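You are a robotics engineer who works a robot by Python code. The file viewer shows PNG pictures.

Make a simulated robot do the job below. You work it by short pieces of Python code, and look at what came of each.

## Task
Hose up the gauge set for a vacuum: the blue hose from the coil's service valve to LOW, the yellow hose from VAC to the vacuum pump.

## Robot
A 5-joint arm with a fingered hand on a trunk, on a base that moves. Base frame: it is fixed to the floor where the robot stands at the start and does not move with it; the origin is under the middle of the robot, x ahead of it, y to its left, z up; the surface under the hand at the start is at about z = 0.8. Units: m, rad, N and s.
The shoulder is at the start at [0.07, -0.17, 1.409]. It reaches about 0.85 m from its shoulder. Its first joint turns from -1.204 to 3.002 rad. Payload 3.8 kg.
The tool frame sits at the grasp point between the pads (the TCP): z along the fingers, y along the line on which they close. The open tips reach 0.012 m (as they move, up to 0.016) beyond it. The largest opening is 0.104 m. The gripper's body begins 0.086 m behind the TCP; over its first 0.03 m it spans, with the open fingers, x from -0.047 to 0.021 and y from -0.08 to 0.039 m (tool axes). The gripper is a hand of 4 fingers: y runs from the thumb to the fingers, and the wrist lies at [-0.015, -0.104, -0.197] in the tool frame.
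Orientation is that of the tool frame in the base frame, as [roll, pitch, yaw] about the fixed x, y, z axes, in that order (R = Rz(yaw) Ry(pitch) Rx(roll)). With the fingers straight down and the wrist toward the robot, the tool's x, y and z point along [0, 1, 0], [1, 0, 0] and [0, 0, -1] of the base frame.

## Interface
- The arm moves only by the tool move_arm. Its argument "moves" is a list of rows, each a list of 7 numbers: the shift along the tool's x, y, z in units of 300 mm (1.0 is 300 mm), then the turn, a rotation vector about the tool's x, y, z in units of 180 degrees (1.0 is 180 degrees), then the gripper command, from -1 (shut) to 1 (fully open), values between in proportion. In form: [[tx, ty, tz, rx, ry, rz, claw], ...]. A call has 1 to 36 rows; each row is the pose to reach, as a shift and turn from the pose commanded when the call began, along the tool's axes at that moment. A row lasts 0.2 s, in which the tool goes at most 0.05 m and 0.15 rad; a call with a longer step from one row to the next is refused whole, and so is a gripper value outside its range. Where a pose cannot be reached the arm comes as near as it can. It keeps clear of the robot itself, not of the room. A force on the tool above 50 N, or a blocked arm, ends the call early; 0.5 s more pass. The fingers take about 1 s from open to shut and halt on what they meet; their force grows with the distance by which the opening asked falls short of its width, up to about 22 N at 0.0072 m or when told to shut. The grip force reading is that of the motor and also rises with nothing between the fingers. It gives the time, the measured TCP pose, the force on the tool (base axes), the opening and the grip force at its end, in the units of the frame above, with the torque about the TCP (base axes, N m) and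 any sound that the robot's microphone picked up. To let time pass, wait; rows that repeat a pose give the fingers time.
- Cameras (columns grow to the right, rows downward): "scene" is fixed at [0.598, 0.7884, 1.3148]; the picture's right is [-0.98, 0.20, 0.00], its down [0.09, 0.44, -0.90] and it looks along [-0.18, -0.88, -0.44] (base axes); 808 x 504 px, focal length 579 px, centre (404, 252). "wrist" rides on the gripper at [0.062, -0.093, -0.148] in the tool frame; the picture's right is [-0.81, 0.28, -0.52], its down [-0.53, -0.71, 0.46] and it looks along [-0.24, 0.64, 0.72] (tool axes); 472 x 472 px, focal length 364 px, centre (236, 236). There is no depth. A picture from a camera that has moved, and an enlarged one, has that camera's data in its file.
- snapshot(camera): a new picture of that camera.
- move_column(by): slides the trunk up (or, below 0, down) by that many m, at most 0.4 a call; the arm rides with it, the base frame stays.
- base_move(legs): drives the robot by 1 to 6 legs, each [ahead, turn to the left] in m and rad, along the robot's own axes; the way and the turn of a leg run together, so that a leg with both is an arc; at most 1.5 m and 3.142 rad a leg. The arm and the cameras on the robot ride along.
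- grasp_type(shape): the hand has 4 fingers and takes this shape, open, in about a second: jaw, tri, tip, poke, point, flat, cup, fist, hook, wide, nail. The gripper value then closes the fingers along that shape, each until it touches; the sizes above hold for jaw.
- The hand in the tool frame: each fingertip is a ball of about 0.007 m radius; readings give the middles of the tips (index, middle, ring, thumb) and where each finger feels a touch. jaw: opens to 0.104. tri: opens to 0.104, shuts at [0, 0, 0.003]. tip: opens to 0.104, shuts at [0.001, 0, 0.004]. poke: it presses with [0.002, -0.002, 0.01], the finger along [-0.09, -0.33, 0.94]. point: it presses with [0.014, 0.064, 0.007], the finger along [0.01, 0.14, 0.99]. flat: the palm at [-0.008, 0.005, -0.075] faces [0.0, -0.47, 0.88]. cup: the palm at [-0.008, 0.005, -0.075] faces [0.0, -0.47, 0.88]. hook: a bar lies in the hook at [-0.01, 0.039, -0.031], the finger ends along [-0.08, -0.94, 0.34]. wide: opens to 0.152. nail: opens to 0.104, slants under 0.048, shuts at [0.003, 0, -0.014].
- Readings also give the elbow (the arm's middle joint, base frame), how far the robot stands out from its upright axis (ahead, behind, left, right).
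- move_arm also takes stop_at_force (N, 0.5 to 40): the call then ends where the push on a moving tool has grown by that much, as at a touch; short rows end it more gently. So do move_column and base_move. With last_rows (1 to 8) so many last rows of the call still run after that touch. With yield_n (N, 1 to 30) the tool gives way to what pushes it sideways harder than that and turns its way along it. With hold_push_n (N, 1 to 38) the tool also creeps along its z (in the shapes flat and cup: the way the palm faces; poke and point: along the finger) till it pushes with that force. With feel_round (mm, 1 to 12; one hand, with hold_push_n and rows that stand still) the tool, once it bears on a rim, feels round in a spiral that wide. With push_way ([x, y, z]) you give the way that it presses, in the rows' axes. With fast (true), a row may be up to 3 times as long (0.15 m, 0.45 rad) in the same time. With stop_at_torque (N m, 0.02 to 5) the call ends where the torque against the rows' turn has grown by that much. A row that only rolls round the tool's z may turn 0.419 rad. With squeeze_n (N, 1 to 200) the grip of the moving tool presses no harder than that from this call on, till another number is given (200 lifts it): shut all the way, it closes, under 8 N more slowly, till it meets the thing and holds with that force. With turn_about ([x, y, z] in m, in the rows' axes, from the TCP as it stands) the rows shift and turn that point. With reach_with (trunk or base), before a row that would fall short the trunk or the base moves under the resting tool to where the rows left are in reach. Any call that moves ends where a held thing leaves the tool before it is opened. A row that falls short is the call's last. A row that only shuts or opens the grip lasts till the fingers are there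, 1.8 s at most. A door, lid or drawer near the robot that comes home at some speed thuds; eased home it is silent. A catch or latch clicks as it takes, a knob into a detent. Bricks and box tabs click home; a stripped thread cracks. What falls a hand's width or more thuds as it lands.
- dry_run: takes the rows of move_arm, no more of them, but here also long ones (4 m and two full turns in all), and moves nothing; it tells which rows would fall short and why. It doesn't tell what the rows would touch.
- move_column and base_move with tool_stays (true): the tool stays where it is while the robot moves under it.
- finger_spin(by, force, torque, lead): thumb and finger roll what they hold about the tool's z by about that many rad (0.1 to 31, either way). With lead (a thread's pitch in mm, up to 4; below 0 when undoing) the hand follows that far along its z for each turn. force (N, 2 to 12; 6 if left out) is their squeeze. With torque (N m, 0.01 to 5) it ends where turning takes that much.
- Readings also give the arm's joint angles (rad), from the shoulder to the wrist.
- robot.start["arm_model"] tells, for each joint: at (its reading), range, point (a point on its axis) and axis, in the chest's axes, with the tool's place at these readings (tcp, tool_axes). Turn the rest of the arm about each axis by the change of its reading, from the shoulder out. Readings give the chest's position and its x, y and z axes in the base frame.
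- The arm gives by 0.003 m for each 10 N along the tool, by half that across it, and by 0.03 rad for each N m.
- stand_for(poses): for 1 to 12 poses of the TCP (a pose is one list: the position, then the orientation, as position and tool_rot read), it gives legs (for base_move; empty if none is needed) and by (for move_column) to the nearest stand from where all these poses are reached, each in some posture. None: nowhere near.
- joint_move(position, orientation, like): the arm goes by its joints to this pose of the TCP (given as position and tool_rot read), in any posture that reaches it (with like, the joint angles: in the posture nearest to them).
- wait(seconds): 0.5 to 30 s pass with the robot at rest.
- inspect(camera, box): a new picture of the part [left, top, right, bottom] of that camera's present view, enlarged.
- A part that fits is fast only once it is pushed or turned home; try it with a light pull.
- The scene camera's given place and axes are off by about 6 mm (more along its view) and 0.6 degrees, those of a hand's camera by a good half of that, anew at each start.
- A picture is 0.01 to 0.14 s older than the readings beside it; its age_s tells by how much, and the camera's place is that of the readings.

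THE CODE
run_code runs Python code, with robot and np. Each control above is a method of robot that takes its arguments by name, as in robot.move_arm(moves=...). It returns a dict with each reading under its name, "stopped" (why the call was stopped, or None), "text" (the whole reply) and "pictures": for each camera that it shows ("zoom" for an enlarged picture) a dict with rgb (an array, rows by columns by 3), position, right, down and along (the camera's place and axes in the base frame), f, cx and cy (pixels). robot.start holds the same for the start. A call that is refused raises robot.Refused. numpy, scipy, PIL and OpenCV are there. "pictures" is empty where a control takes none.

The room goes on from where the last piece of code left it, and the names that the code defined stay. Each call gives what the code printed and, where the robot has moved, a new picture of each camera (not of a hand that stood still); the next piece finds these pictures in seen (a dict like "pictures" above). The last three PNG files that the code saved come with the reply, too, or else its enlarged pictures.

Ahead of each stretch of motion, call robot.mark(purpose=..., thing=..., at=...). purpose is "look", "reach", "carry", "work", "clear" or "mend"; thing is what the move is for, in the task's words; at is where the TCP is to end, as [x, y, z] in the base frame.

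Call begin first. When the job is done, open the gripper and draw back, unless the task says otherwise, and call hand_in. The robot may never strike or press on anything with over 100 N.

Request:
begin()

```text
The code runs in /workdir/runs/start0.
t: 0.0
position: [0.4916, -0.5706, 1.0852]
tool_rot: [3.141, 0.001, 1.571]
force: [0.0, -0.2, 0.0]
moment: [-0.01, -0.02, -0.03]
gripper_width: 0.1036
gripper_force: 0.1
shape: jaw
fingertips: [[0.0057, 0.0577, 0.0034], [-0.0108, 0.0583, 0.0036], [-0.0285, 0.059, -0.0002], [0.0008, -0.0587, 0.0018]]
joint angles: [-0.925, 1.972, 0.0, 1.269, 0.0, 0.302, 1.972]
elbow: [0.1936, -0.4811, 1.4663]
trunk travel left (down, up): [-0.861, 0.079]
robot x, y, heading: [-0.0009, 0.0009, -0.001]
stands out: [0.567, 0.272, 0.309, 0.638]
chest position: [-0.0005, -0.0008, 1.4091]
chest axes: [[1.0, 0.0, 0.0], [0.0, 1.0, 0.0003], [0.0, -0.0003, 1.0]]
at 0 s; pictures: scene, wrist
```

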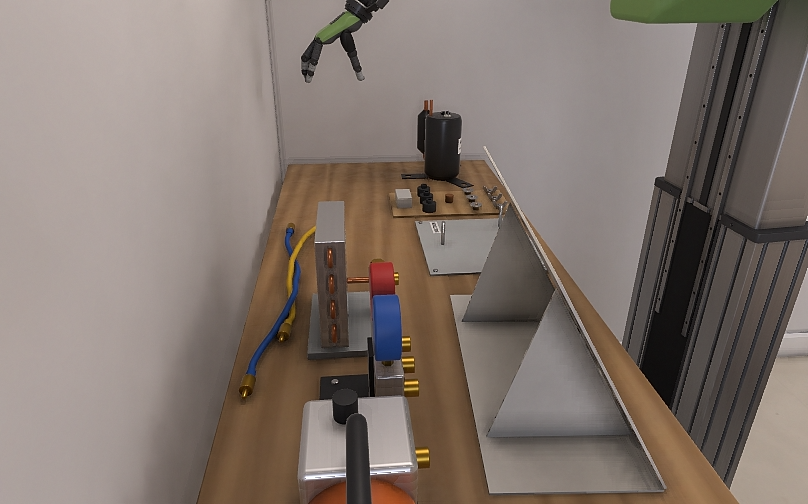

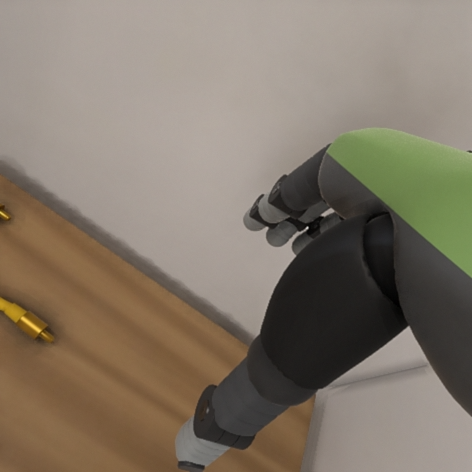

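```python
import json
print({k:v for k,v in robot.start.items() if k not in('pictures','text')})
for k,p in robot.start['pictures'].items():
    print(k,{a:b for a,b in p.items() if a!='rgb'})
from PIL import Image
def save(p,name):
    Image.fromarray(p['rgb'].astype(np.uint8)).save(name)
z1=robot.inspect(camera='scene',box=[220,190,460,420])['pictures']['zoom']; save(z1,'z1.png')
z2=robot.inspect(camera='scene',box=[280,320,480,504])['pictures']['zoom']; save(z2,'z2.png')
z3=robot.inspect(camera='scene',box=[380,80,680,504])['pictures']['zoom']; save(z3,'z3.png')
print({a:b for a,b in z1.items() if a!='rgb'}, z1['rgb'].shape)
```

```text
{'stopped': None, 't': 0.0, 'position': [0.4916, -0.5706, 1.0852], 'tool_rot': [3.141, 0.001, 1.571], 'force': [0.0, -0.2, 0.0], 'moment': [-0.01, -0.02, -0.03], 'gripper_width': 0.1036, 'gripper_force': 0.1, 'shape': 'jaw', 'fingertips': [[0.0057, 0.0577, 0.0034], [-0.0108, 0.0583, 0.0036], [-0.0285, 0.059, -0.0002], [0.0008, -0.0587, 0.0018]], 'joint angles': [-0.925, 1.972, 0.0, 1.269, 0.0, 0.302, 1.972], 'elbow': [0.1936, -0.4811, 1.4663], 'trunk travel left (down, up)': [-0.861, 0.079], 'robot x, y, heading': [-0.0009, 0.0009, -0.001], 'stands out': [0.567, 0.272, 0.309, 0.638], 'chest position': [-0.0005, -0.0008, 1.4091], 'chest axes': [[1.0, 0.0, 0.0], [0.0, 1.0, 0.0003], [0.0, -0.0003, 1.0]], 'arm_model': {'at': [-0.92502, 1.9724, 0.0, 1.26851, 0.0, 0.30229, 1.97222], 'range': [[-1.15192, 2.96706], [-0.40143, 2.56563], [0.0, 0.0], [0.03491, 2.51327], [0.0, 0.0], [-2.00713, 2.00713], [-3.00197, 3.00197]], 'point': [[0.0699, -0.1, 0.0001], [0.0699, -0.1691, 0.0001], [0.1017, -0.2629, 0.0241], [0.1938, -0.4816, 0.0564], [0.2578, -0.5326, 0.0073], [0.3865, -0.5854, -0.1261], [0.4196, -0.5854, -0.17]], 'axis': [[0.0, -1.0, 0.0003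], [-0.6019, 0.0002, 0.7986], [0.0, 0.0, 0.0], [0.7351, 0.3911, 0.5539], [0.0, 0.0, 0.0], [0.7351, 0.3911, 0.5539], [0.6019, -0.0003, -0.7986]], 'slides': [False, False, False, False, False, False, False], 'tcp': [0.491, -0.5705, -0.3233], 'tool_axes': [[-0.0001, 1.0, -0.0004], [1.0, 0.0001, 0.0001], [0.0001, -0.0004, -1.0]]}}
scene {'position': array([0.598 , 0.7884, 1.3148]), 'right': array([-0.9801,  0.1987,  0.    ]), 'down': array([ 0.0883,  0.4356, -0.8958]), 'along': array([-0.178 , -0.8779, -0.4444]), 'f': 579.3, 'cx': 404.0, 'cy': 252.0, 'age_s': 0.027}
wrist {'position': array([ 0.3969, -0.5104,  1.233 ]), 'right': array([ 0.2751, -0.8107,  0.5168]), 'down': array([-0.715 , -0.5319, -0.4538]), 'along': array([ 0.6429, -0.2446, -0.7259]), 'f': 363.5, 'cx': 236.0, 'cy': 236.0, 'age_s': 0.039}
{'position': array([0.598 , 0.7884, 1.3148]), 'right': array([-0.9801,  0.1987,  0.    ]), 'down': array([ 0.0883,  0.4356, -0.8958]), 'along': array([-0.178 , -0.8779, -0.4444]), 'f': 1269.3, 'cx': 544.2, 'cy': 135.9, 'age_s': 0.027} (504, 808, 3)
at 0 s; pictures: z1.png, z2.png, z3.png
```

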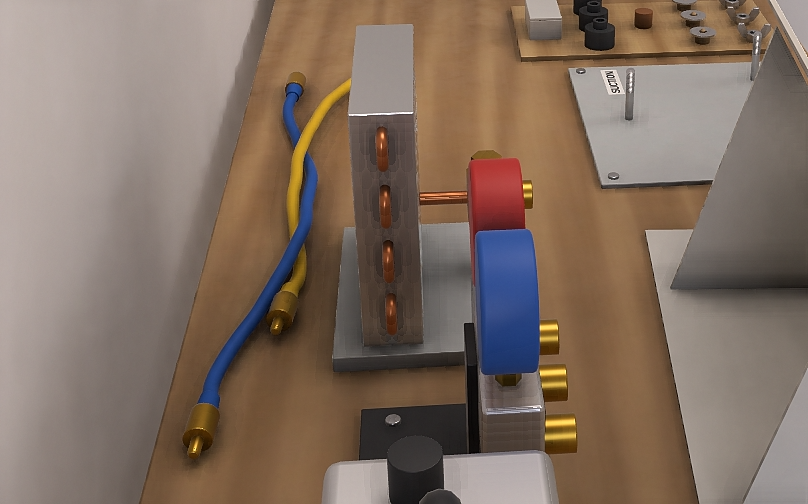

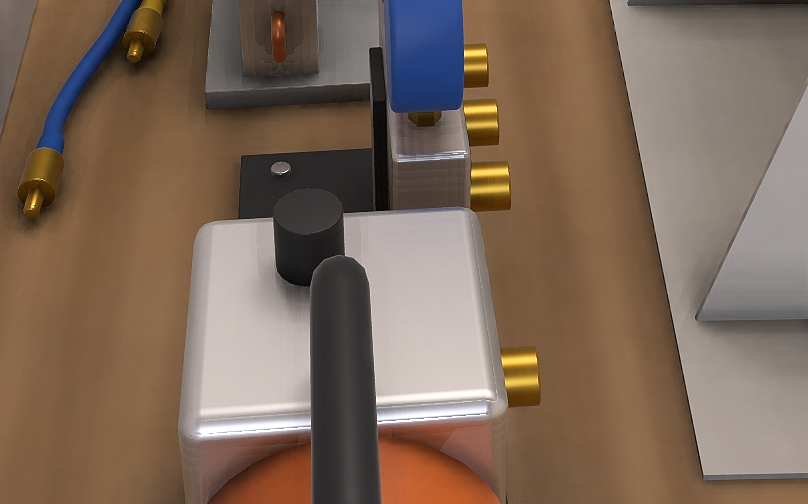

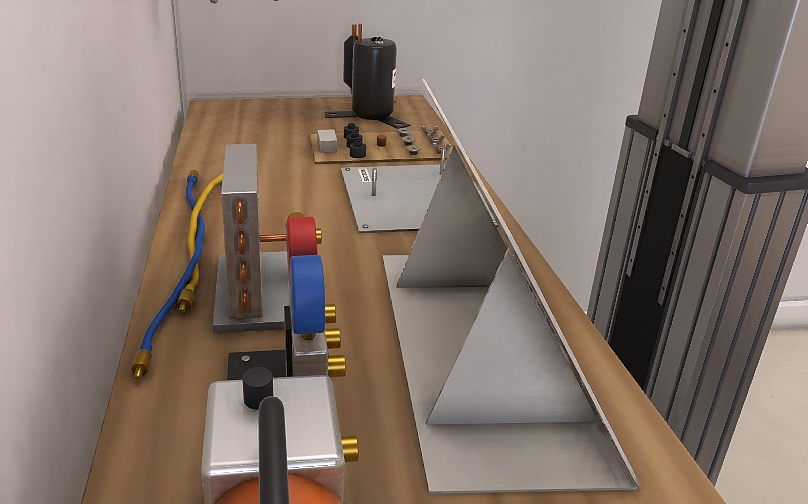

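```python
S=robot.start['pictures']['scene']; W0=robot.start['pictures']['wrist']
def ray(p,u,v):
    d=np.array(p['along'])+np.array(p['right'])*(u-p['cx'])/p['f']+np.array(p['down'])*(v-p['cy'])/p['f']
    return np.array(p['position']),d/np.linalg.norm(d)
def onz(p,u,v,z):
    o,d=ray(p,u,v); return o+d*(z-o[2])/d[2]
def onplane(p,u,v,ax,val):
    o,d=ray(p,u,v); return o+d*(val-o[ax])/d[ax]
def proj(p,X):
    r=np.array(X)-np.array(p['position']); z=r@p['along']
    return np.array([p['cx']+p['f']*(r@p['right'])/z,p['cy']+p['f']*(r@p['down'])/z])
def tri(rays):
    A=np.zeros((3,3));b=np.zeros(3)
    for o,d in rays:
        M=np.eye(3)-np.outer(d,d);A+=M;b+=M@o
    X=np.linalg.solve(A,b)
    return X,[float(np.linalg.norm(np.cross(X-o,d))) for o,d in rays]
np.set_printoptions(precision=4,suppress=True)
for n,(u,v) in dict(bl_near=(247,385),bl_far=(290,228),ye_near=(284,331),tbl_far_l=(287,164),tbl_far_r=(487,160),tbl_near_l=(197,503),tbl_near_r=(735,500),plate1=(451,295),plate2=(489,492),plate3=(665,490),coilb1=(307,358),coilb2=(313,294),gb1=(320,377)).items():
    print(n,onz(S,u,v,0.8))
print(onz(W0,33,325,0.81),onz(W0,5,213,0.81))
a=robot.inspect(camera='scene',box=[225,300,360,410])['pictures']['zoom']; save(a,'z1.png')
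b=robot.inspect(camera='scene',box=[260,200,395,300])['pictures']['zoom']; save(b,'z2.png')
c=robot.inspect(camera='wrist',box=[0,190,160,350])['pictures']['zoom']; save(c,'z3.png')
```

```text
bl_near [0.6834 0.1297 0.8   ]
bl_far [ 0.6122 -0.3935  0.8   ]
ye_near [0.6317 0.0073 0.8   ]
tbl_far_l [ 0.6089 -0.8549  0.8   ]
tbl_far_r [ 0.0316 -0.7768  0.8   ]
tbl_near_l [0.7281 0.3184 0.8   ]
tbl_near_r [0.1626 0.4291 0.8   ]
plate1 [ 0.3451 -0.0474  0.8   ]
plate2 [0.418  0.3665 0.8   ]
plate3 [0.2284 0.4022 0.8   ]
coilb1 [0.5999 0.0848 0.8   ]
coilb2 [ 0.5802 -0.0985  0.8   ]
gb1 [0.5844 0.1323 0.8   ]
[ 0.515  -0.4811  0.81  ] [ 0.6086 -0.3849  0.81  ]
at 0 s; pictures: z1.png, z2.png, z3.png
```

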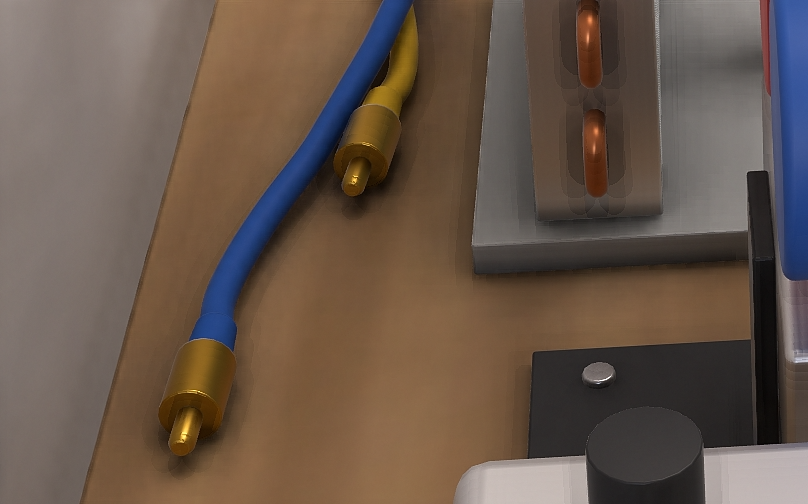

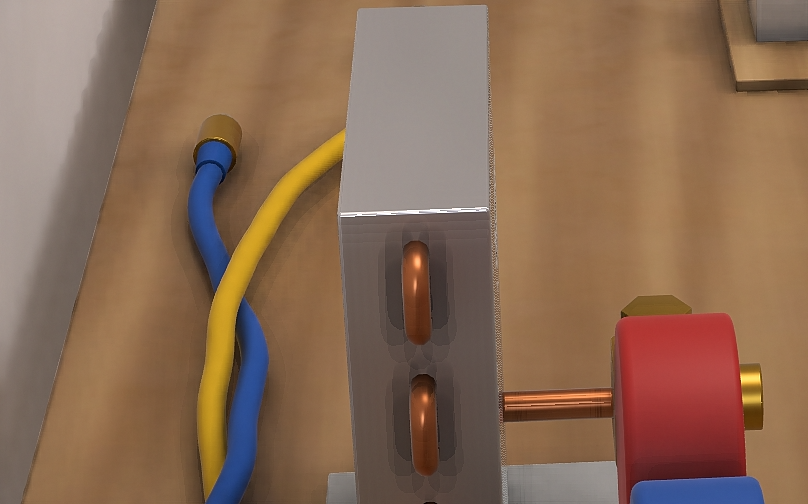

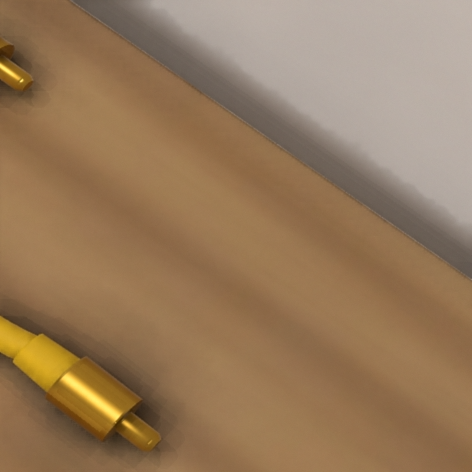

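```python
from scipy.spatial.transform import Rotation as Rot
from scipy.optimize import least_squares
AM=robot.start['arm_model']
AT=np.array(AM['at']);PT=np.array(AM['point']);AX=np.array(AM['axis']);RG=np.array(AM['range'])
TCP0=np.array(AM['tcp']);R0=np.array(AM['tool_axes']).T
R0=Rot.from_matrix(R0).as_matrix()
ACT=[0,1,3,5,6]
def rotm(a,t):
    a=a/np.linalg.norm(a);K=np.array([[0,-a[2],a[1]],[a[2],0,-a[0]],[-a[1],a[0],0]])
    return np.eye(3)+np.sin(t)*K+(1-np.cos(t))*K@K
def Rz(t): return rotm(np.array([0,0,1.]),t)
def fk(q5,st):
    # st=(x,y,heading,chest z)
    R=Rz(st[2]);t=np.array([st[0],st[1],st[3]]);pts=[]
    for k,j in enumerate(ACT):
        pts.append(R@PT[j]+t)
        Rj=rotm(AX[j],q5[k]-AT[j]); t=t+R@(PT[j]-Rj@PT[j]); R=R@Rj
    return R@TCP0+t,R@R0,pts
q0=AT[ACT]; st0=(-0.0005,-0.0008,0,1.4091)
print(fk(q0,st0))
# panel
A=onz(S,451,295,0.8);B=onz(S,489,492,0.8);C=onz(S,665,490,0.8)
e=(B-A)/np.linalg.norm(B-A)
def onpl(p,u,v,P0,n):
    o,d=ray(p,u,v); return o+d*((np.array(P0)-o)@n)/(d@n)
print('panel top far',onpl(S,485,147,A,e), 'e',e)
for n,(u,v) in dict(g1a=(462,321),g2a=(487,435),g2b=(633,434)).items(): print(n,onz(S,u,v,0.803))
print('g2 top',onpl(S,558,288,onz(S,487,435,0.803),e),'g1 top',onpl(S,510,204,onz(S,462,321,0.803),e))
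# coil
c1=onz(S,321,347,0.812);c2=onz(S,349,346,0.812);print(c1,c2)
ey=np.array([np.sin(0.1),np.cos(0.1),0])
t1=onpl(S,315,242,c1,ey);print('coil top',t1,onpl(S,344,241,c1,ey),onz(S,318,202,t1[2]),onz(S,344,201,t1[2]))
a=robot.inspect(camera='scene',box=[440,130,600,330])['pictures']['zoom']; save(a,'z1.png')
b=robot.inspect(camera='scene',box=[330,250,460,410])['pictures']['zoom']; save(b,'z2.png')
c=robot.inspect(camera='scene',box=[270,0,420,100])['pictures']['zoom']; save(c,'z3.png')
```

```text
(array([ 0.4905, -0.5713,  1.0858]), array([[-0.0001,  1.    ,  0.0001],
       [ 1.    ,  0.0001, -0.0004],
       [-0.0004,  0.0001, -1.    ]]), [array([ 0.0694, -0.1008,  1.4092]), array([ 0.0694, -0.1699,  1.4092]), array([ 0.1933, -0.4824,  1.4655]), array([ 0.386 , -0.5862,  1.283 ]), array([ 0.4191, -0.5862,  1.2391])])
panel top far [ 0.3028 -0.04    1.0633] e [0.1733 0.9849 0.    ]
g1a [0.3513 0.0398 0.803 ]
g2a [0.3936 0.2875 0.803 ]
g2b [0.2189 0.3213 0.803 ]
g2 top [0.3321 0.2984 1.0077] g1 top [0.2913 0.0503 1.0035]
[0.5784 0.0784 0.812 ] [0.5378 0.0841 0.812 ]
coil top [0.5756 0.0787 0.9825] [0.5372 0.0826 0.9821] [ 0.5617 -0.0672  0.9825] [ 0.5214 -0.0634  0.9825]
at 0 s; pictures: z1.png, z2.png, z3.png
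```

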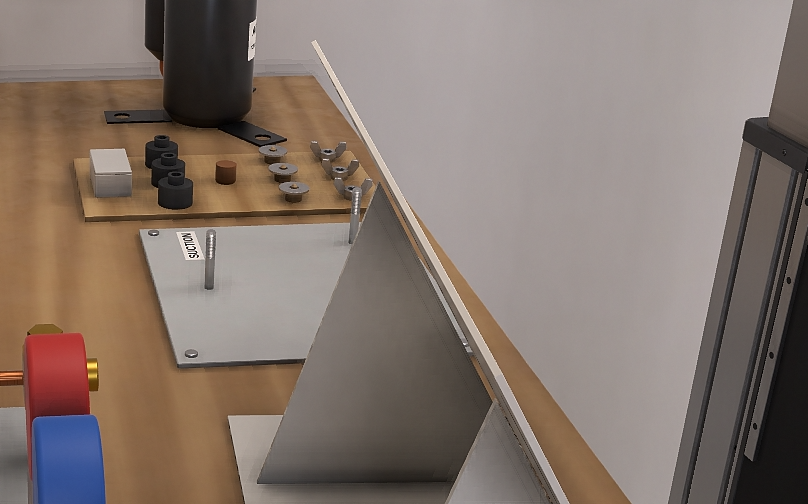

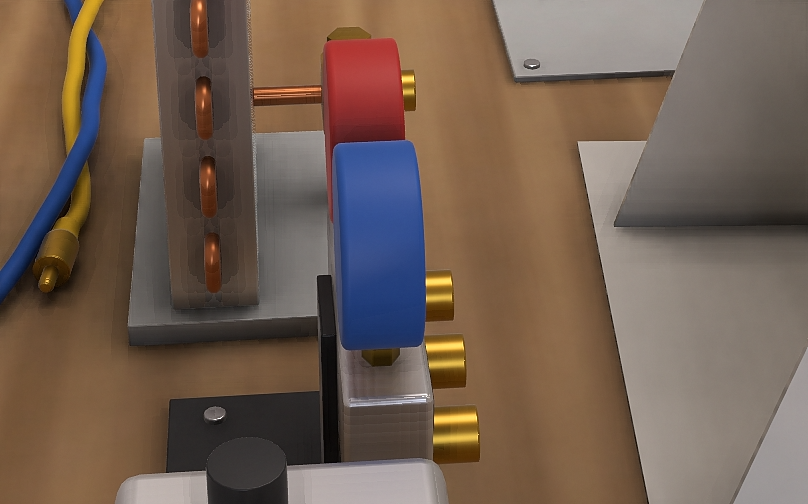

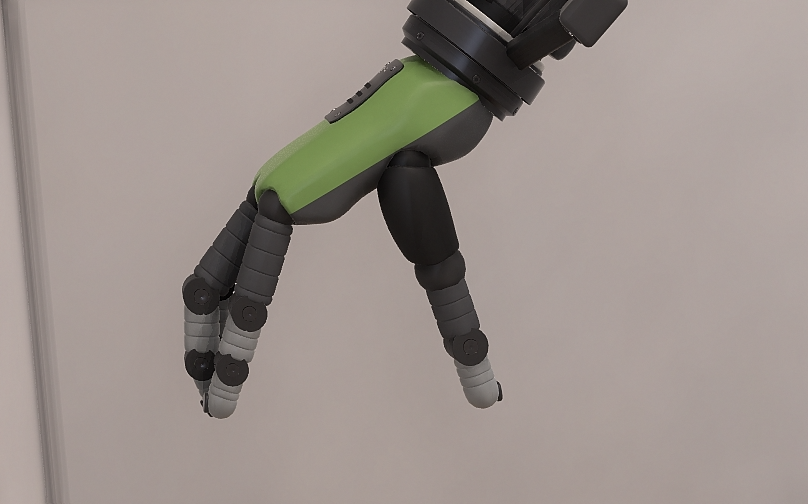

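```python
a=robot.inspect(camera='wrist',box=[270,330,430,472])['pictures']['zoom']; save(a,'z1.png')
b=robot.inspect(camera='scene',box=[230,90,390,200])['pictures']['zoom']; save(b,'z2.png')
c=robot.inspect(camera='wrist',box=[0,280,80,360])['pictures']['zoom']; save(c,'z3.png')
```

```text
at 0 s; pictures: z1.png, z2.png, z3.png
```

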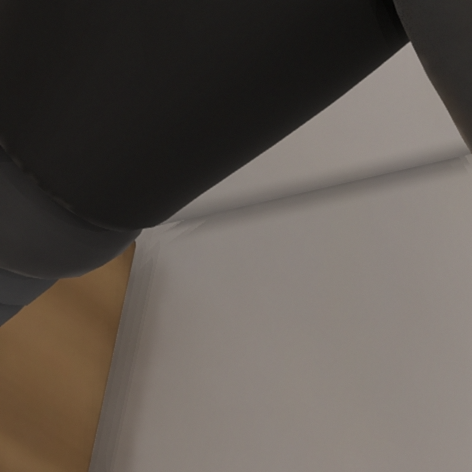

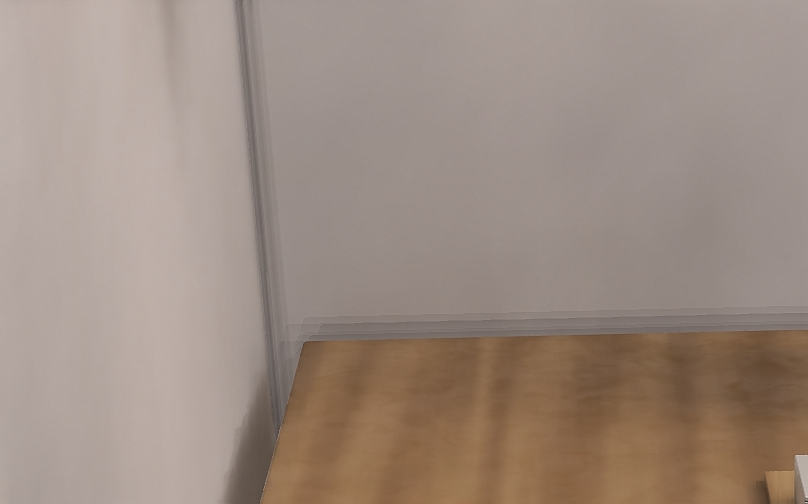

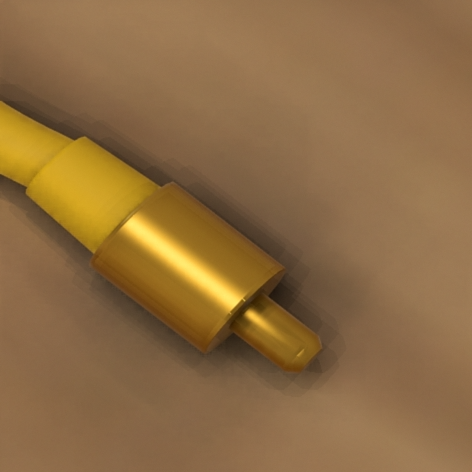

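```python
# room corner (vertical line)
r1=[ray(a,466,157),ray(a,180,222)];r2=[ray(b,240,5),ray(b,275,420)]
for (o1,d1) in r1:
    for (o2,d2) in r2:
        t=np.linalg.solve(np.array([d1[:2],-d2[:2]]).T,(o2-o1)[:2]);print('corner',(o1+d1*t[0]))
print('table corner',tri([ray(a,135,243),ray(b,304,342)]))
for z in (0.79,0.8,0.81):
    print(z,'edge w',onz(W0,0,176,z),onz(W0,250,345,z),'edge s',onz(S,287,164,z),onz(S,197,503,z))
pp=[onz(c,u,v,0.809) for u,v in [(172,182),(92,262),(286,270),(208,350),(312,358),(54,162),(80,137),(27,190),(265,296),(232,330)]]
print(np.array(pp))
print('dia',np.linalg.norm(pp[0]-pp[1]),np.linalg.norm(pp[2]-pp[3]),'len',np.linalg.norm((pp[0]+pp[1]-pp[2]-pp[3])/2),'pin',np.linalg.norm((pp[2]+pp[3])/2-pp[4]),'sleeve',np.linalg.norm((pp[0]+pp[1])/2-pp[5]),np.linalg.norm(pp[6]-pp[7]),'pind',np.linalg.norm(pp[8]-pp[9]))
```

```text
corner [ 0.6253 -0.879   0.9703]
corner [ 0.6289 -0.8848  0.9661]
corner [ 0.6253 -0.8814  0.8062]
corner [ 0.6289 -0.8873  0.7995]
table corner (array([ 0.6068, -0.8623,  0.7963]), [0.001176274999057058, 0.0011762749990568999])
0.79 edge w [ 0.6584 -0.3445  0.79  ] [ 0.6279 -0.7394  0.79  ] edge s [ 0.6091 -0.8868  0.79  ] [0.7307 0.3092 0.79  ]
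0.8 edge w [ 0.6525 -0.3482  0.8   ] [ 0.6227 -0.7342  0.8   ] edge s [ 0.6089 -0.8549  0.8   ] [0.7281 0.3184 0.8   ]
0.81 edge w [ 0.6466 -0.352   0.81  ] [ 0.6175 -0.7291  0.81  ] edge s [ 0.6087 -0.823   0.81  ] [0.7256 0.3275 0.81  ]
[[ 0.526  -0.4696  0.809 ]
 [ 0.5084 -0.467   0.809 ]
 [ 0.5214 -0.4942  0.809 ]
 [ 0.5039 -0.4911  0.809 ]
 [ 0.5102 -0.5064  0.809 ]
 [ 0.5201 -0.452   0.809 ]
 [ 0.5258 -0.4527  0.809 ]
 [ 0.5141 -0.4514  0.809 ]
 [ 0.5159 -0.4938  0.809 ]
 [ 0.5085 -0.4925  0.809 ]]
dia 0.01787125601674141 0.017806590315552765 len 0.024748064166640285 pin 0.013956036241076575 sleeve 0.01659227428268456 0.011785234979429812 pind 0.0075467059464006956
at 0 s; pictures: none, as the robot has not moved
```

```python
a=robot.inspect(camera='scene',box=[265,212,325,252])['pictures']['zoom']; save(a,'z1.png')
b=robot.inspect(camera='scene',box=[590,0,808,504])['pictures']['zoom']; save(b,'z2.png')
c=robot.inspect(camera='wrist',box=[0,185,60,245])['pictures']['zoom']; save(c,'z3.png')
for z in (0.9,0.95,1.0,1.05,1.1): print(z,onz(S,656,180,z),onz(S,722,226,z),onz(S,760,236,z),onz(S,807,234,z))
print(onplane(S,611,15,1,-0.1),onplane(S,630,20,1,0.1))
```

```text
0.9 [-0.1683 -0.2647  0.9   ] [-0.1409 -0.0207  0.9   ] [-0.1757  0.0295  0.9   ] [-0.2609  0.0384  0.9   ]
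0.95 [-0.076  -0.1378  0.95  ] [-0.0518  0.0769  0.95  ] [-0.0824  0.1209  0.95  ] [-0.1574  0.1288  0.95  ]
1.0 [ 0.0164 -0.0108  1.    ] [0.0373 0.1744 1.    ] [0.0108 0.2124 1.    ] [-0.0538  0.2192  1.    ]
1.05 [0.1088 0.1161 1.05  ] [0.1263 0.2719 1.05  ] [0.1041 0.3039 1.05  ] [0.0497 0.3096 1.05  ]
1.1 [0.2012 0.2431 1.1   ] [0.2154 0.3694 1.1   ] [0.1974 0.3954 1.1   ] [0.1532 0.4    1.1   ]
[ 0.0891 -0.1     1.2445] [0.1773 0.1    1.2543]
at 0 s; pictures: z1.png, z2.png, z3.png
```

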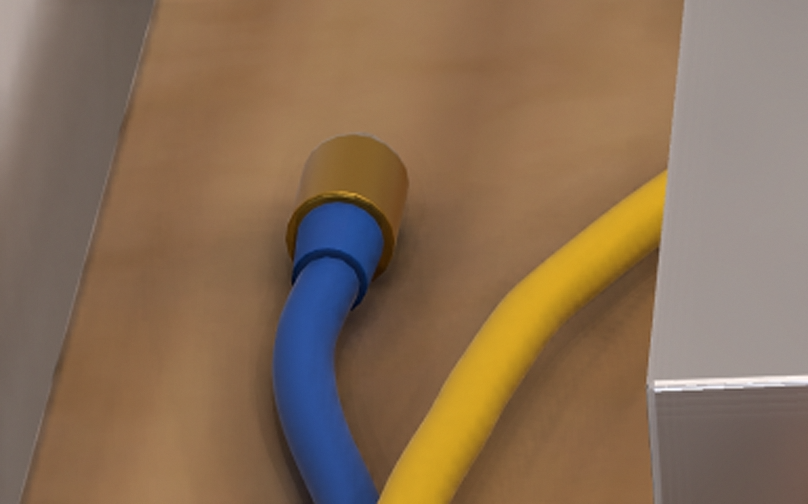

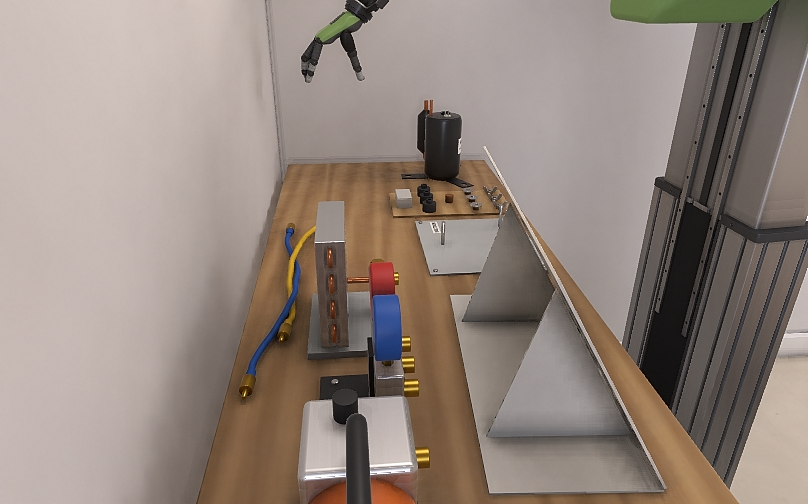

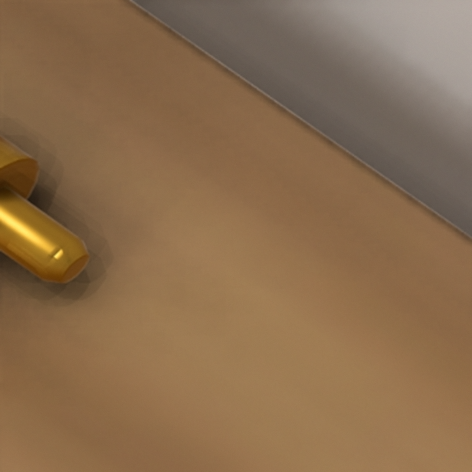

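```python
zt=0.808
print('pin',onz(c,80,268,zt),onz(c,0,208,zt),'nut',onz(a,341,242,zt),onz(a,355,183,zt))
LO=RG[ACT,0];HI=RG[ACT,1]
def ikres(q,st,P,R):
    p,r,_=fk(q,st); return np.r_[p-P,0.3*Rot.from_matrix(r@R.T).as_rotvec()]
def ik(P,R,st,q_init=None,free=()):
    # free: indices of st that may change
    q_init=q0 if q_init is None else q_init
    st=np.array(st,float);fr=list(free)
    def f(x):
        s=st.copy();s[fr]=x[5:];return ikres(x[:5],s,P,R)
    lo=np.r_[LO,[-9]*len(fr)];hi=np.r_[HI,[9]*len(fr)]
    r=least_squares(f,np.clip(np.r_[q_init,st[fr]],lo+1e-4,hi-1e-4),bounds=(lo,hi))
    s=st.copy();s[fr]=r.x[5:]
    return r.x[:5],s,np.linalg.norm(r.fun)
def toolR(p,sign,tilt=0,roll=0):
    # p plug direction; sign: +1 if p=+x_tool; tilt: fingers lean toward p; roll about x_tool (+: hand axis toward vertical)
    p=np.array(p,float);p/=np.linalg.norm(p)
    dn=np.array([0,0,-1.]);dn=dn-(dn@p)*p;dn/=np.linalg.norm(dn)
    x=sign*p;z=dn;y=np.cross(z,x);R=np.array([x,y,z]).T
    return R@rotm(np.array([1.,0,0]),roll)@rotm(np.array([0,1.,0]),sign*tilt)
print(toolR([0,-1,0],-1,0.2,0.0),toolR([0,-1,0],-1,0,0.6435)@np.array([0,.6,.8]))
P=np.array([0.611,-0.362,0.811])
for tilt in (-10,0,8,15):
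  for h in (1.45,1.35,1.25,1.15):
    R=toolR([-0.13,-1,0],-1,np.radians(tilt),0)
    q,s,e=ik(P,R,(0,0,-0.3,h),np.array([0,0.5,1.2,0,1.57]),free=(2,))
    print(tilt,h,q.round(2),np.degrees(s[2]).round(1),round(e,4),fk(q,s)[2][2].round(3))
```

```text
pin [ 0.6062 -0.3928  0.808 ] [ 0.6083 -0.3794  0.808 ] nut [ 0.6124 -0.3582  0.808 ] [ 0.6094 -0.3826  0.808 ]
[[ 0.      1.      0.    ]
 [ 0.9801  0.     -0.1987]
 [-0.1987  0.     -0.9801]] [ 0.  0. -1.]
-10 1.45 [-0.46  0.79  0.34  0.41  1.63] 55.3 0.0318 [ 0.331 -0.241  1.222]
-10 1.35 [-0.8   1.08  0.94  0.15  1.91] 46.2 0.0 [ 0.322 -0.341  1.217]
-10 1.25 [-0.94  1.56  1.38 -0.06  2.18] 29.2 0.0 [ 0.322 -0.403  1.224]
-10 1.15 [-0.95  2.08  1.54 -0.06  2.47] 12.8 0.0 [ 0.32  -0.405  1.222]
0 1.45 [-0.47  0.78  0.34  0.26  1.56] 58.3 0.0186 [ 0.34  -0.225  1.221]
0 1.35 [-0.89  1.13  1.09 -0.09  1.91] 47.7 0.0 [ 0.335 -0.339  1.235]
0 1.25 [-1.09  1.74  1.48 -0.27  2.27] 28.2 0.0 [ 0.357 -0.38   1.251]
0 1.15 [-1.09  2.48  1.55 -0.18  2.65] 4.4 0.0 [ 0.349 -0.353  1.246]
8 1.45 [-0.47  0.77  0.34  0.14  1.5 ] 60.6 0.0104 [ 0.346 -0.21   1.219]
8 1.35 [-0.97  1.14  1.15 -0.26  1.92] 51.0 0.0 [ 0.352 -0.324  1.246]
8 1.25 [-1.15  1.81  1.53 -0.42  2.28] 28.2 0.0128 [ 0.373 -0.366  1.256]
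8 1.15 [-1.14  2.57  1.55 -0.25  2.63] 2.1 0.0233 [ 0.354 -0.341  1.243]
15 1.45 [-0.45  0.76  0.34  0.02  1.44] 62.3 0.0048 [ 0.352 -0.196  1.215]
15 1.35 [-1.06  1.12  1.17 -0.37  1.96] 56.3 0.0 [ 0.37  -0.301  1.252]
15 1.25 [-1.15  1.74  1.57 -0.56  2.17] 31.0 0.0293 [ 0.374 -0.363  1.246]
15 1.15 [-1.15  2.57  1.58 -0.35  2.56] 2.1 0.0473 [ 0.355 -0.341  1.239]
at 0 s; pictures: none, as the robot has not moved
```

```python
rng=np.random.default_rng(0)
def allsol(P,R,h,xy=(0,0),n=14,hr=(-1.2,1.2)):
    out=[]
    for i in range(n):
        qi=np.array([rng.uniform(-1.1,0.8),rng.uniform(-0.3,2.2),rng.uniform(0.4,2),rng.uniform(-1,1),rng.uniform(-2.8,2.8)])
        q,s,e=ik(P,R,(xy[0],xy[1],rng.uniform(*hr),h),qi,free=(2,))
        if e<5e-4 and abs(s[2])<1.4 and not any(abs(s[2]-o[1][2])<0.01 for o in out): out.append((q,s))
    return sorted(out,key=lambda o:o[1][2])
for tilt in (-10,0,8,15):
  for h in (1.4,1.3,1.2):
    R=toolR([-0.13,-1,0],-1,np.radians(tilt),0)
    for q,s in allsol(P,R,h): print(tilt,h,q.round(2),np.degrees(s[2]).round(1),fk(q,s)[2][2].round(3))
```

```text
-10 1.3 [-0.89  1.31  1.21  0.01  2.03] 37.6 [ 0.319 -0.381  1.221]
-10 1.2 [-0.97  1.83  1.49 -0.09  2.33] 20.7 [ 0.324 -0.41   1.225]
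0 1.4 [-0.72  0.9   0.7   0.12  1.77] 56.5 [ 0.338 -0.279  1.223]
0 1.3 [-1.01  1.39  1.32 -0.21  2.07] 39.0 [ 0.344 -0.369  1.243]
0 1.2 [-1.12  2.15  1.55 -0.26  2.49] 15.5 [ 0.361 -0.371  1.254]
8 1.4 [-0.78  0.92  0.82 -0.09  1.75] 58.0 [ 0.343 -0.279  1.233]
8 1.3 [ 0.66  0.01  0.86 -0.87 -0.21] -16.6 [ 0.24  -0.253  1.051]
8 1.3 [-1.13  1.47  1.38 -0.37  2.15] 41.3 [ 0.374 -0.347  1.259]
8 1.2 [ 0.67  0.01  1.2  -1.21 -0.21] -16.8 [ 0.242 -0.254  0.953]
15 1.4 [ 0.43  0.35  0.77 -0.6   0.1 ] 5.9 [ 0.257 -0.261  1.122]
15 1.4 [-0.83  0.9   0.85 -0.23  1.74] 61.5 [ 0.351 -0.265  1.236]
15 1.3 [ 0.44  0.28  1.17 -0.98 -0.02] -1.4 [ 0.231 -0.268  1.018]
15 1.2 [ 0.53  0.24  1.4  -1.28 -0.1 ] -5.0 [ 0.24  -0.27   0.931]
at 0 s; pictures: none, as the robot has not moved
```

```python
TA=-0.1012 # bench yaw
EX=np.array([np.cos(TA),np.sin(TA),0]);EY=np.array([-np.sin(TA),np.cos(TA),0]);EZ=np.array([0,0,1.])
RB=np.array([EX,EY,EZ]).T
def box(c,half,R=RB): return (np.array(c,float),np.array(half,float),R)
pe=np.array([0.1733,0.9849,0]);pn=np.array([0.9849,-0.1733,0])
ptop=np.array([0.3395,0.167,1.063]);pup=pn*0.5+EZ*0.866
OB={'panel':box(ptop-pup*0.15,[0.15,0.212,0.003],np.array([pup,pe,np.cross(pup,pe)]).T),
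 'coil':box([0.549,0.008,0.89],[0.021,0.075,0.094]),
 'gauge':box([0.515,0.212,0.9],[0.022,0.075,0.1]),
 'pump':box([0.56,0.46,0.865],[0.052,0.13,0.065]),
 'handle':box([0.56,0.46,0.96],[0.012,0.11,0.04]),
 'comp':box([0.19,-0.65,0.9],[0.06,0.07,0.12]),
 'wall':box(np.array([0.675,-0.39,1.2])+EX*0.1,[0.1,2,2]),
 'wall2':box(np.array([0.4,-0.86,1.2])-EY*0.1,[2,0.1,2]),
 'table':box([0.395,0,0.7],[0.29,0.85,0.098])}
def dbox(P,b):
    l=np.abs((P-b[0])@b[2])-b[1]
    return np.linalg.norm(np.maximum(l,0),axis=1)+np.minimum(l.max(1),0)
HS=np.array([[-0.015,-0.104,-0.197,0.045],[-0.015,-0.085,-0.172,0.04],[-0.015,-0.062,-0.14,0.04],
 [0.062,-0.093,-0.148,0.022],[0.066,-0.103,-0.16,0.022],
 [0.003,-0.03,-0.105,0.021],[-0.026,-0.03,-0.105,0.021],[0.006,0.015,-0.08,0.018],[-0.029,0.015,-0.08,0.018],
 [0.006,0.035,-0.04,0.011],[-0.028,0.04,-0.04,0.011],[0.0,-0.04,-0.08,0.017],[0,-0.035,-0.04,0.012]])
def body(q,st):
    p,R,pts=fk(q,st)
    Ps=[p+HS[:,:3]@R.T];rs=[HS[:,3]]
    t=np.linspace(0,1,8)[:,None]
    Ps+= [pts[2]+(pts[3]-pts[2])*t,pts[1]+(pts[2]-pts[1])*t];rs+=[np.linspace(0.055,0.042,8),np.full(8,0.06)]
    return np.vstack(Ps),np.concatenate(rs)
def clear(q,st,full=False):
    P,r=body(q,st);d={k:(dbox(P,b)-r) for k,b in OB.items()}
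    if full: return {k:(round(float(v.min()),3),int(v.argmin())) for k,v in d.items() if v.min()<0.06}
    return min(v.min() for v in d.values())
COL=np.array([[-0.05,0.105],[-0.05,-0.105],[-0.08,0.13],[-0.08,-0.13],[-0.26,0.13],[-0.26,-0.13]])
def colclear(st):
    c=COL@Rz(st[2])[:2,:2].T+np.array(st[:2]); return 0.114-(c@EX[:2]).max()
def solve_free(P,p,sign,st,qi,tilt=0,roll0=0):
    # roll free
    def f(x): return ikres(x[:5],st,P,toolR(p,sign,tilt,x[5]))
    r=least_squares(f,np.clip(np.r_[qi,roll0],np.r_[LO,-1.5]+1e-3,np.r_[HI,2.5]-1e-3),bounds=(np.r_[LO,-1.5],np.r_[HI,2.5]),max_nfev=60)
    return r.x[:5],r.x[5],np.linalg.norm(r.fun)
PORT={'SV':np.array([0.438,-0.02,0.862]),'LOW':np.array([0.474,0.263,0.87]),'VAC':np.array([0.469,0.216,0.87]),'PUMP':np.array([0.488,0.379,0.878])}
import time
def survey(name,sign,tilt=0,xys=((0,0),),heads=range(-20,80,15),hs=(1.48,1.38,1.28)):
    res=[]
    for xy in xys:
      for hd in heads:
        for h in hs:
            st=(xy[0],xy[1],np.radians(hd),h);got=[]
            for qi in ([0.5,0.1,1,-0.8,sign*1.2],[-0.8,1.5,1,0,0.3],[-0.5,1.0,1,0,sign*2.5],[0.3,1.5,1,0.5,-sign*2],[0.8,0.8,1,-1,sign*2]):
                q,ro,e=solve_free(PORT[name]-EX*0.04,EX,sign,st,np.array(qi,float),tilt,0.5)
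                if e<5e-4 and not any(np.abs(q-g).max()<0.05 for g in got):
                    got.append(q);res.append((round(clear(q,st),3),xy,hd,h,round(np.degrees(ro)),q.round(2),clear(q,st,True)))
    res.sort(key=lambda r:-r[0]);return res
t=time.time()
for nm,sg in (('SV',-1),('SV',1),('LOW',1),('PUMP',1)):
    print(nm,sg)
    for r in survey(nm,sg)[:6]: print('  ',r)
print(time.time()-t)
```

```text
SV -1
   (np.float64(0.069), (0, 0), 55, 1.38, -30, array([-0.93,  0.83,  1.57,  0.65,  0.5 ]), {})
   (np.float64(0.062), (0, 0), 40, 1.28, -38, array([-0.88,  1.06,  1.85,  0.6 ,  0.61]), {})
   (np.float64(0.009), (0, 0), -5, 1.48, 18, array([ 0.14, -0.33,  1.22, -1.34, -1.51]), {'panel': (0.009, 4)})
   (np.float64(0.001), (0, 0), 10, 1.48, 26, array([ 0.08, -0.18,  1.37, -1.39, -1.29]), {'panel': (0.001, 17)})
   (np.float64(-0.004), (0, 0), 25, 1.48, 36, array([ 0.01, -0.01,  1.46, -1.46, -1.03]), {'panel': (-0.004, 17)})
   (np.float64(-0.004), (0, 0), 40, 1.48, 48, array([-0.04,  0.14,  1.46, -1.56, -0.78]), {'panel': (-0.004, 17), 'table': (0.05, 10)})
SV 1
   (np.float64(0.033), (0, 0), -20, 1.48, 58, array([ 0.12, -0.37,  1.1 , -1.3 ,  1.38]), {'panel': (0.033, 18), 'table': (0.04, 10)})
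   (np.float64(0.03), (0, 0), 40, 1.28, 69, array([-1.15,  1.56,  2.22, -0.27, -2.27]), {'table': (0.03, 10)})
   (np.float64(0.019), (0, 0), -5, 1.48, 51, array([ 0.03, -0.24,  1.34, -1.36,  1.59]), {'panel': (0.019, 18), 'coil': (0.058, 3), 'table': (0.047, 10)})
   (np.float64(0.015), (0, 0), -5, 1.38, 53, array([-0.01, -0.29,  1.72, -1.71,  1.58]), {'panel': (0.015, 18), 'coil': (0.059, 3), 'table': (0.045, 10)})
   (np.float64(0.008), (0, 0), 10, 1.48, 42, array([-0.05, -0.09,  1.5 , -1.43,  1.84]), {'panel': (0.008, 18), 'coil': (0.06, 3), 'table': (0.056, 10)})
   (np.float64(-0.001), (0, 0), 10, 1.38, 43, array([-0.07, -0.11,  1.87, -1.77,  1.84]), {'panel': (-0.001, 18), 'coil': (0.059, 3), 'table': (0.055, 10)})
LOW 1
   (np.float64(0.01), (0, 0), 70, 1.28, 109, array([-0.63,  0.67,  1.8 ,  0.16, -2.59]), {'panel': (0.044, 26), 'coil': (0.031, 4), 'gauge': (0.027, 3), 'table': (0.01, 10)})
   (np.float64(0.009), (0, 0), 55, 1.48, 31, array([ 0.22,  0.06,  1.23, -1.55,  2.62]), {'panel': (0.009, 17), 'gauge': (0.023, 3)})
   (np.float64(0.006), (0, 0), 70, 1.48, 5, array([ 0.37,  0.21,  0.91, -1.81,  2.76]), {'panel': (0.006, 19), 'gauge': (0.035, 3), 'pump': (0.055, 11), 'handle': (0.022, 3)})
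   (np.float64(-0.002), (0, 0), 40, 1.48, 47, array([ 0.21, -0.12,  1.2 , -1.28,  2.39]), {'panel': (-0.002, 18), 'gauge': (0.017, 3), 'table': (0.059, 10)})
   (np.float64(-0.009), (0, 0), 25, 1.48, 56, array([ 0.25, -0.29,  1.02, -1.09,  2.15]), {'panel': (-0.009, 18), 'gauge': (0.008, 3), 'table': (0.05, 10)})
   (np.float64(-0.039), (0, 0), 40, 1.38, 49, array([ 0.16, -0.14,  1.6 , -1.62,  2.38]), {'panel': (-0.039, 17), 'gauge': (0.016, 3), 'table': (0.057, 10)})
PUMP 1
   (np.float64(0.029), (0, 0), 70, 1.48, 17, array([ 0.69,  0.16,  0.44, -1.46,  2.77]), {'panel': (0.029, 19), 'gauge': (0.057, 7), 'pump': (0.032, 7), 'handle': (0.033, 3)})
   (np.float64(0.015), (0, 0), 55, 1.48, 39, array([ 0.5 , -0.02,  0.83, -1.28,  2.64]), {'panel': (0.015, 1), 'gauge': (0.044, 7), 'pump': (0.032, 7), 'handle': (0.037, 3)})
   (np.float64(0.011), (0, 0), 40, 1.48, 53, array([ 0.52, -0.21,  0.68, -0.99,  2.45]), {'panel': (0.011, 19), 'gauge': (0.026, 3), 'pump': (0.036, 9), 'handle': (0.043, 3)})
   (np.float64(-0.004), (0, 0), 70, 1.38, 13, array([ 0.59,  0.18,  0.98, -1.97,  2.76]), {'panel': (-0.004, 16), 'pump': (0.033, 7), 'handle': (0.031, 3)})
   (np.float64(-0.024), (0, 0), 55, 1.38, 40, array([ 0.43, -0.03,  1.29, -1.67,  2.64]), {'panel': (-0.024, 16), 'gauge': (0.043, 7), 'pump': (0.032, 7), 'handle': (0.037, 3)})
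   (np.float64(-0.034), (0, 0), 40, 1.38, 57, array([ 0.37, -0.24,  1.25, -1.37,  2.43]), {'panel': (-0.034, 17), 'gauge': (0.018, 3), 'pump': (0.036, 9), 'handle': (0.048, 3), 'table': (0.057, 10)})
34.92371106147766
at 0 s; pictures: none, as the robot has not moved
```

```python
from scipy.optimize import minimize
def optstand(name,sign,tilt=0,n=25,seed=0,ylim=(-0.2,0.6),hdl=(0,1.75),rl=(-1.2,2.0)):
    rg=np.random.default_rng(seed);out=[]
    lo=np.r_[LO+0.08,-0.3,ylim[0],hdl[0],1.2,rl[0]];hi=np.r_[HI-0.08,0.1,ylim[1],hdl[1],1.47,rl[1]];lo[2]=0.5
    for i in range(n):
        x0=rg.uniform(lo,hi);x0[0]=rg.uniform(-1,0.5);x0[3]=rg.uniform(-1,1)
        def f(x):
            st=x[5:9];q=x[:5]
            P,r=body(q,st);d=np.concatenate([dbox(P,b)-r for k,b in OB.items() if k in('panel','coil','gauge','pump','handle','table')])
            return np.r_[20*ikres(q,st,PORT[name]-EX*0.03,toolR(EX,sign,tilt,x[9])),np.maximum(0.06-d,0),10*max(0.025-colclear(st),0),0.02*st[0],0.02*st[1]]
        r=least_squares(f,x0,bounds=(lo,hi),max_nfev=60);x=r.x
        if np.linalg.norm(r.fun[:6])<0.02 and not any(np.abs(x-o[1]).max()<0.15 for o in out): out.append((r.cost,x))
    out.sort(key=lambda o:o[0])
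    for c,x in out[:5]: print(name,sign,round(c*1e3,2),'q',x[:5].round(2),'st',x[5:7].round(2),round(np.degrees(x[7])),x[8].round(2),'roll',round(np.degrees(x[9])),clear(x[:5],x[5:9],True))
t=time.time()
for nm,sg in (('LOW',1),('LOW',-1),('VAC',1),('PUMP',1),('PUMP',-1)):
    optstand(nm,sg,n=14)
print(time.time()-t)
```

```text
LOW 1 5.22 q [-1.07  2.49  2.26 -0.31 -1.47] st [-0.01  0.22] 34 1.24 roll 54 {'panel': (0.031, 0), 'gauge': (0.01, 3), 'table': (0.052, 10)}
LOW 1 5.31 q [-1.07  2.49  2.15 -0.26 -1.29] st [-0.04  0.13] 45 1.24 roll 55 {'panel': (0.031, 0), 'gauge': (0.01, 3), 'table': (0.052, 10)}
LOW 1 5.34 q [ 0.69  0.03  0.5  -1.22  2.6 ] st [-0.05 -0.1 ] 54 1.47 roll 34 {'panel': (0.029, 19), 'gauge': (0.023, 3)}
LOW 1 6.02 q [ 0.68  0.08  0.5  -1.23  2.15] st [-0.16  0.15] 30 1.47 roll 33 {'panel': (0.021, 19), 'gauge': (0.023, 3)}
LOW 1 6.57 q [-1.07  0.76  1.17  0.25 -2.13] st [-0.09  0.16] 100 1.47 roll 60 {'panel': (0.031, 19), 'gauge': (0.003, 3), 'table': (0.047, 10)}
LOW -1 6.33 q [-0.35  0.66  1.63  0.41  0.61] st [-0.02 -0.06] 68 1.27 roll -55 {'panel': (0.06, 25), 'coil': (0.05, 0), 'gauge': (0.008, 8), 'table': (0.055, 12)}
LOW -1 6.34 q [-0.31  0.82  1.76  0.29  0.77] st [-0.06 -0.05] 64 1.2 roll -55 {'panel': (0.06, 25), 'coil': (0.05, 0), 'gauge': (0.008, 8), 'table': (0.055, 12)}
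LOW -1 6.34 q [-0.21  0.61  1.36  0.5   0.59] st [-0.04 -0.13] 75 1.31 roll -55 {'panel': (0.06, 15), 'coil': (0.05, 0), 'gauge': (0.008, 8), 'table': (0.055, 12)}
LOW -1 10.17 q [-0.91  1.98  2.   -0.1   1.53] st [-0.07  0.15] 53 1.25 roll 3 {'panel': (0.012, 4), 'gauge': (0.002, 2), 'pump': (0.026, 10)}
LOW -1 10.17 q [-0.98  1.71  1.66  0.13  1.38] st [-0.14  0.16] 62 1.31 roll 3 {'panel': (0.012, 4), 'gauge': (0.002, 2), 'pump': (0.026, 10)}
VAC 1 4.04 q [-0.85  1.51  2.32 -0.47 -1.93] st [-0. -0.] 61 1.2 roll 82 {'panel': (0.058, 0), 'coil': (0.024, 4), 'gauge': (0.031, 7), 'table': (0.027, 10)}
VAC 1 4.05 q [-0.8   1.45  2.02 -0.39 -1.76] st [-0.05 -0.13] 79 1.24 roll 82 {'panel': (0.058, 0), 'coil': (0.024, 4), 'gauge': (0.031, 7), 'table': (0.027, 10)}
VAC 1 4.06 q [-0.78  1.28  1.87 -0.3  -1.86] st [-0.06 -0.15] 84 1.28 roll 82 {'panel': (0.056, 19), 'coil': (0.023, 4), 'gauge': (0.031, 7), 'table': (0.027, 10)}
VAC 1 4.88 q [-1.07  2.49  2.29 -0.36 -1.42] st [-0.01  0.15] 37 1.23 roll 54 {'panel': (0.034, 0), 'gauge': (0.01, 3), 'table': (0.052, 10)}
VAC 1 4.89 q [ 0.69  0.03  0.5  -1.23  2.6 ] st [-0.06 -0.15] 55 1.47 roll 34 {'panel': (0.032, 19), 'gauge': (0.023, 3)}
PUMP 1 3.35 q [ 0.53  0.52  0.5  -1.31  1.99] st [-0.2   0.55] 37 1.47 roll 9 {'panel': (0.05, 2), 'gauge': (0.055, 9), 'pump': (0.025, 9), 'handle': (0.022, 3)}
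PUMP 1 3.4 q [ 0.45  0.5   0.67 -1.36  1.95] st [-0.17  0.6 ] 32 1.47 roll 9 {'panel': (0.049, 18), 'gauge': (0.055, 9), 'pump': (0.025, 9), 'handle': (0.022, 3)}
PUMP 1 3.42 q [ 0.69  0.64  0.5  -1.43  1.82] st [-0.25  0.6 ] 36 1.37 roll 9 {'panel': (0.049, 18), 'gauge': (0.055, 9), 'pump': (0.025, 9), 'handle': (0.022, 3)}
PUMP 1 4.03 q [ 0.66  0.22  0.5  -1.59  2.73] st [-0.01  0.04] 71 1.47 roll 11 {'panel': (0.031, 18), 'gauge': (0.054, 9), 'pump': (0.025, 9), 'handle': (0.024, 3)}
PUMP 1 6.54 q [-1.07  2.49  2.3  -0.34 -1.5 ] st [0.02 0.35] 32 1.24 roll 54 {'panel': (0.026, 0), 'gauge': (0.025, 3), 'pump': (0.026, 9), 'handle': (0.04, 3)}
PUMP -1 7.82 q [ 0.67  0.11  0.5  -1.35 -0.47] st [0.01 0.09] 62 1.47 roll 48 {'panel': (0.044, 3), 'pump': (-0.005, 8), 'handle': (0.03, 2)}
PUMP -1 9.86 q [-0.99  2.31  1.92 -0.1   1.94] st [-0.05  0.16] 60 1.25 roll 11 {'panel': (-0.005, 4), 'gauge': (0.031, 2), 'pump': (0.003, 10), 'handle': (0.033, 2)}
PUMP -1 9.87 q [-1.05  2.17  1.49  0.23  1.93] st [-0.15  0.11] 68 1.25 roll 11 {'panel': (-0.005, 4), 'gauge': (0.031, 2), 'pump': (0.003, 10), 'handle': (0.033, 2)}
PUMP -1 9.87 q [-1.04  2.12  1.81 -0.04  1.76] st [-0.08  0.21] 61 1.28 roll 11 {'panel': (-0.005, 4), 'gauge': (0.031, 2), 'pump': (0.003, 10), 'handle': (0.033, 2)}
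PUMP -1 9.87 q [-1.06  1.02  1.2   0.22  1.27] st [-0.1   0.22] 100 1.46 roll 11 {'panel': (-0.005, 4), 'gauge': (0.031, 2), 'pump': (0.003, 10), 'handle': (0.033, 2)}
64.3461651802063
at 0 s; pictures: none, as the robot has not moved
```

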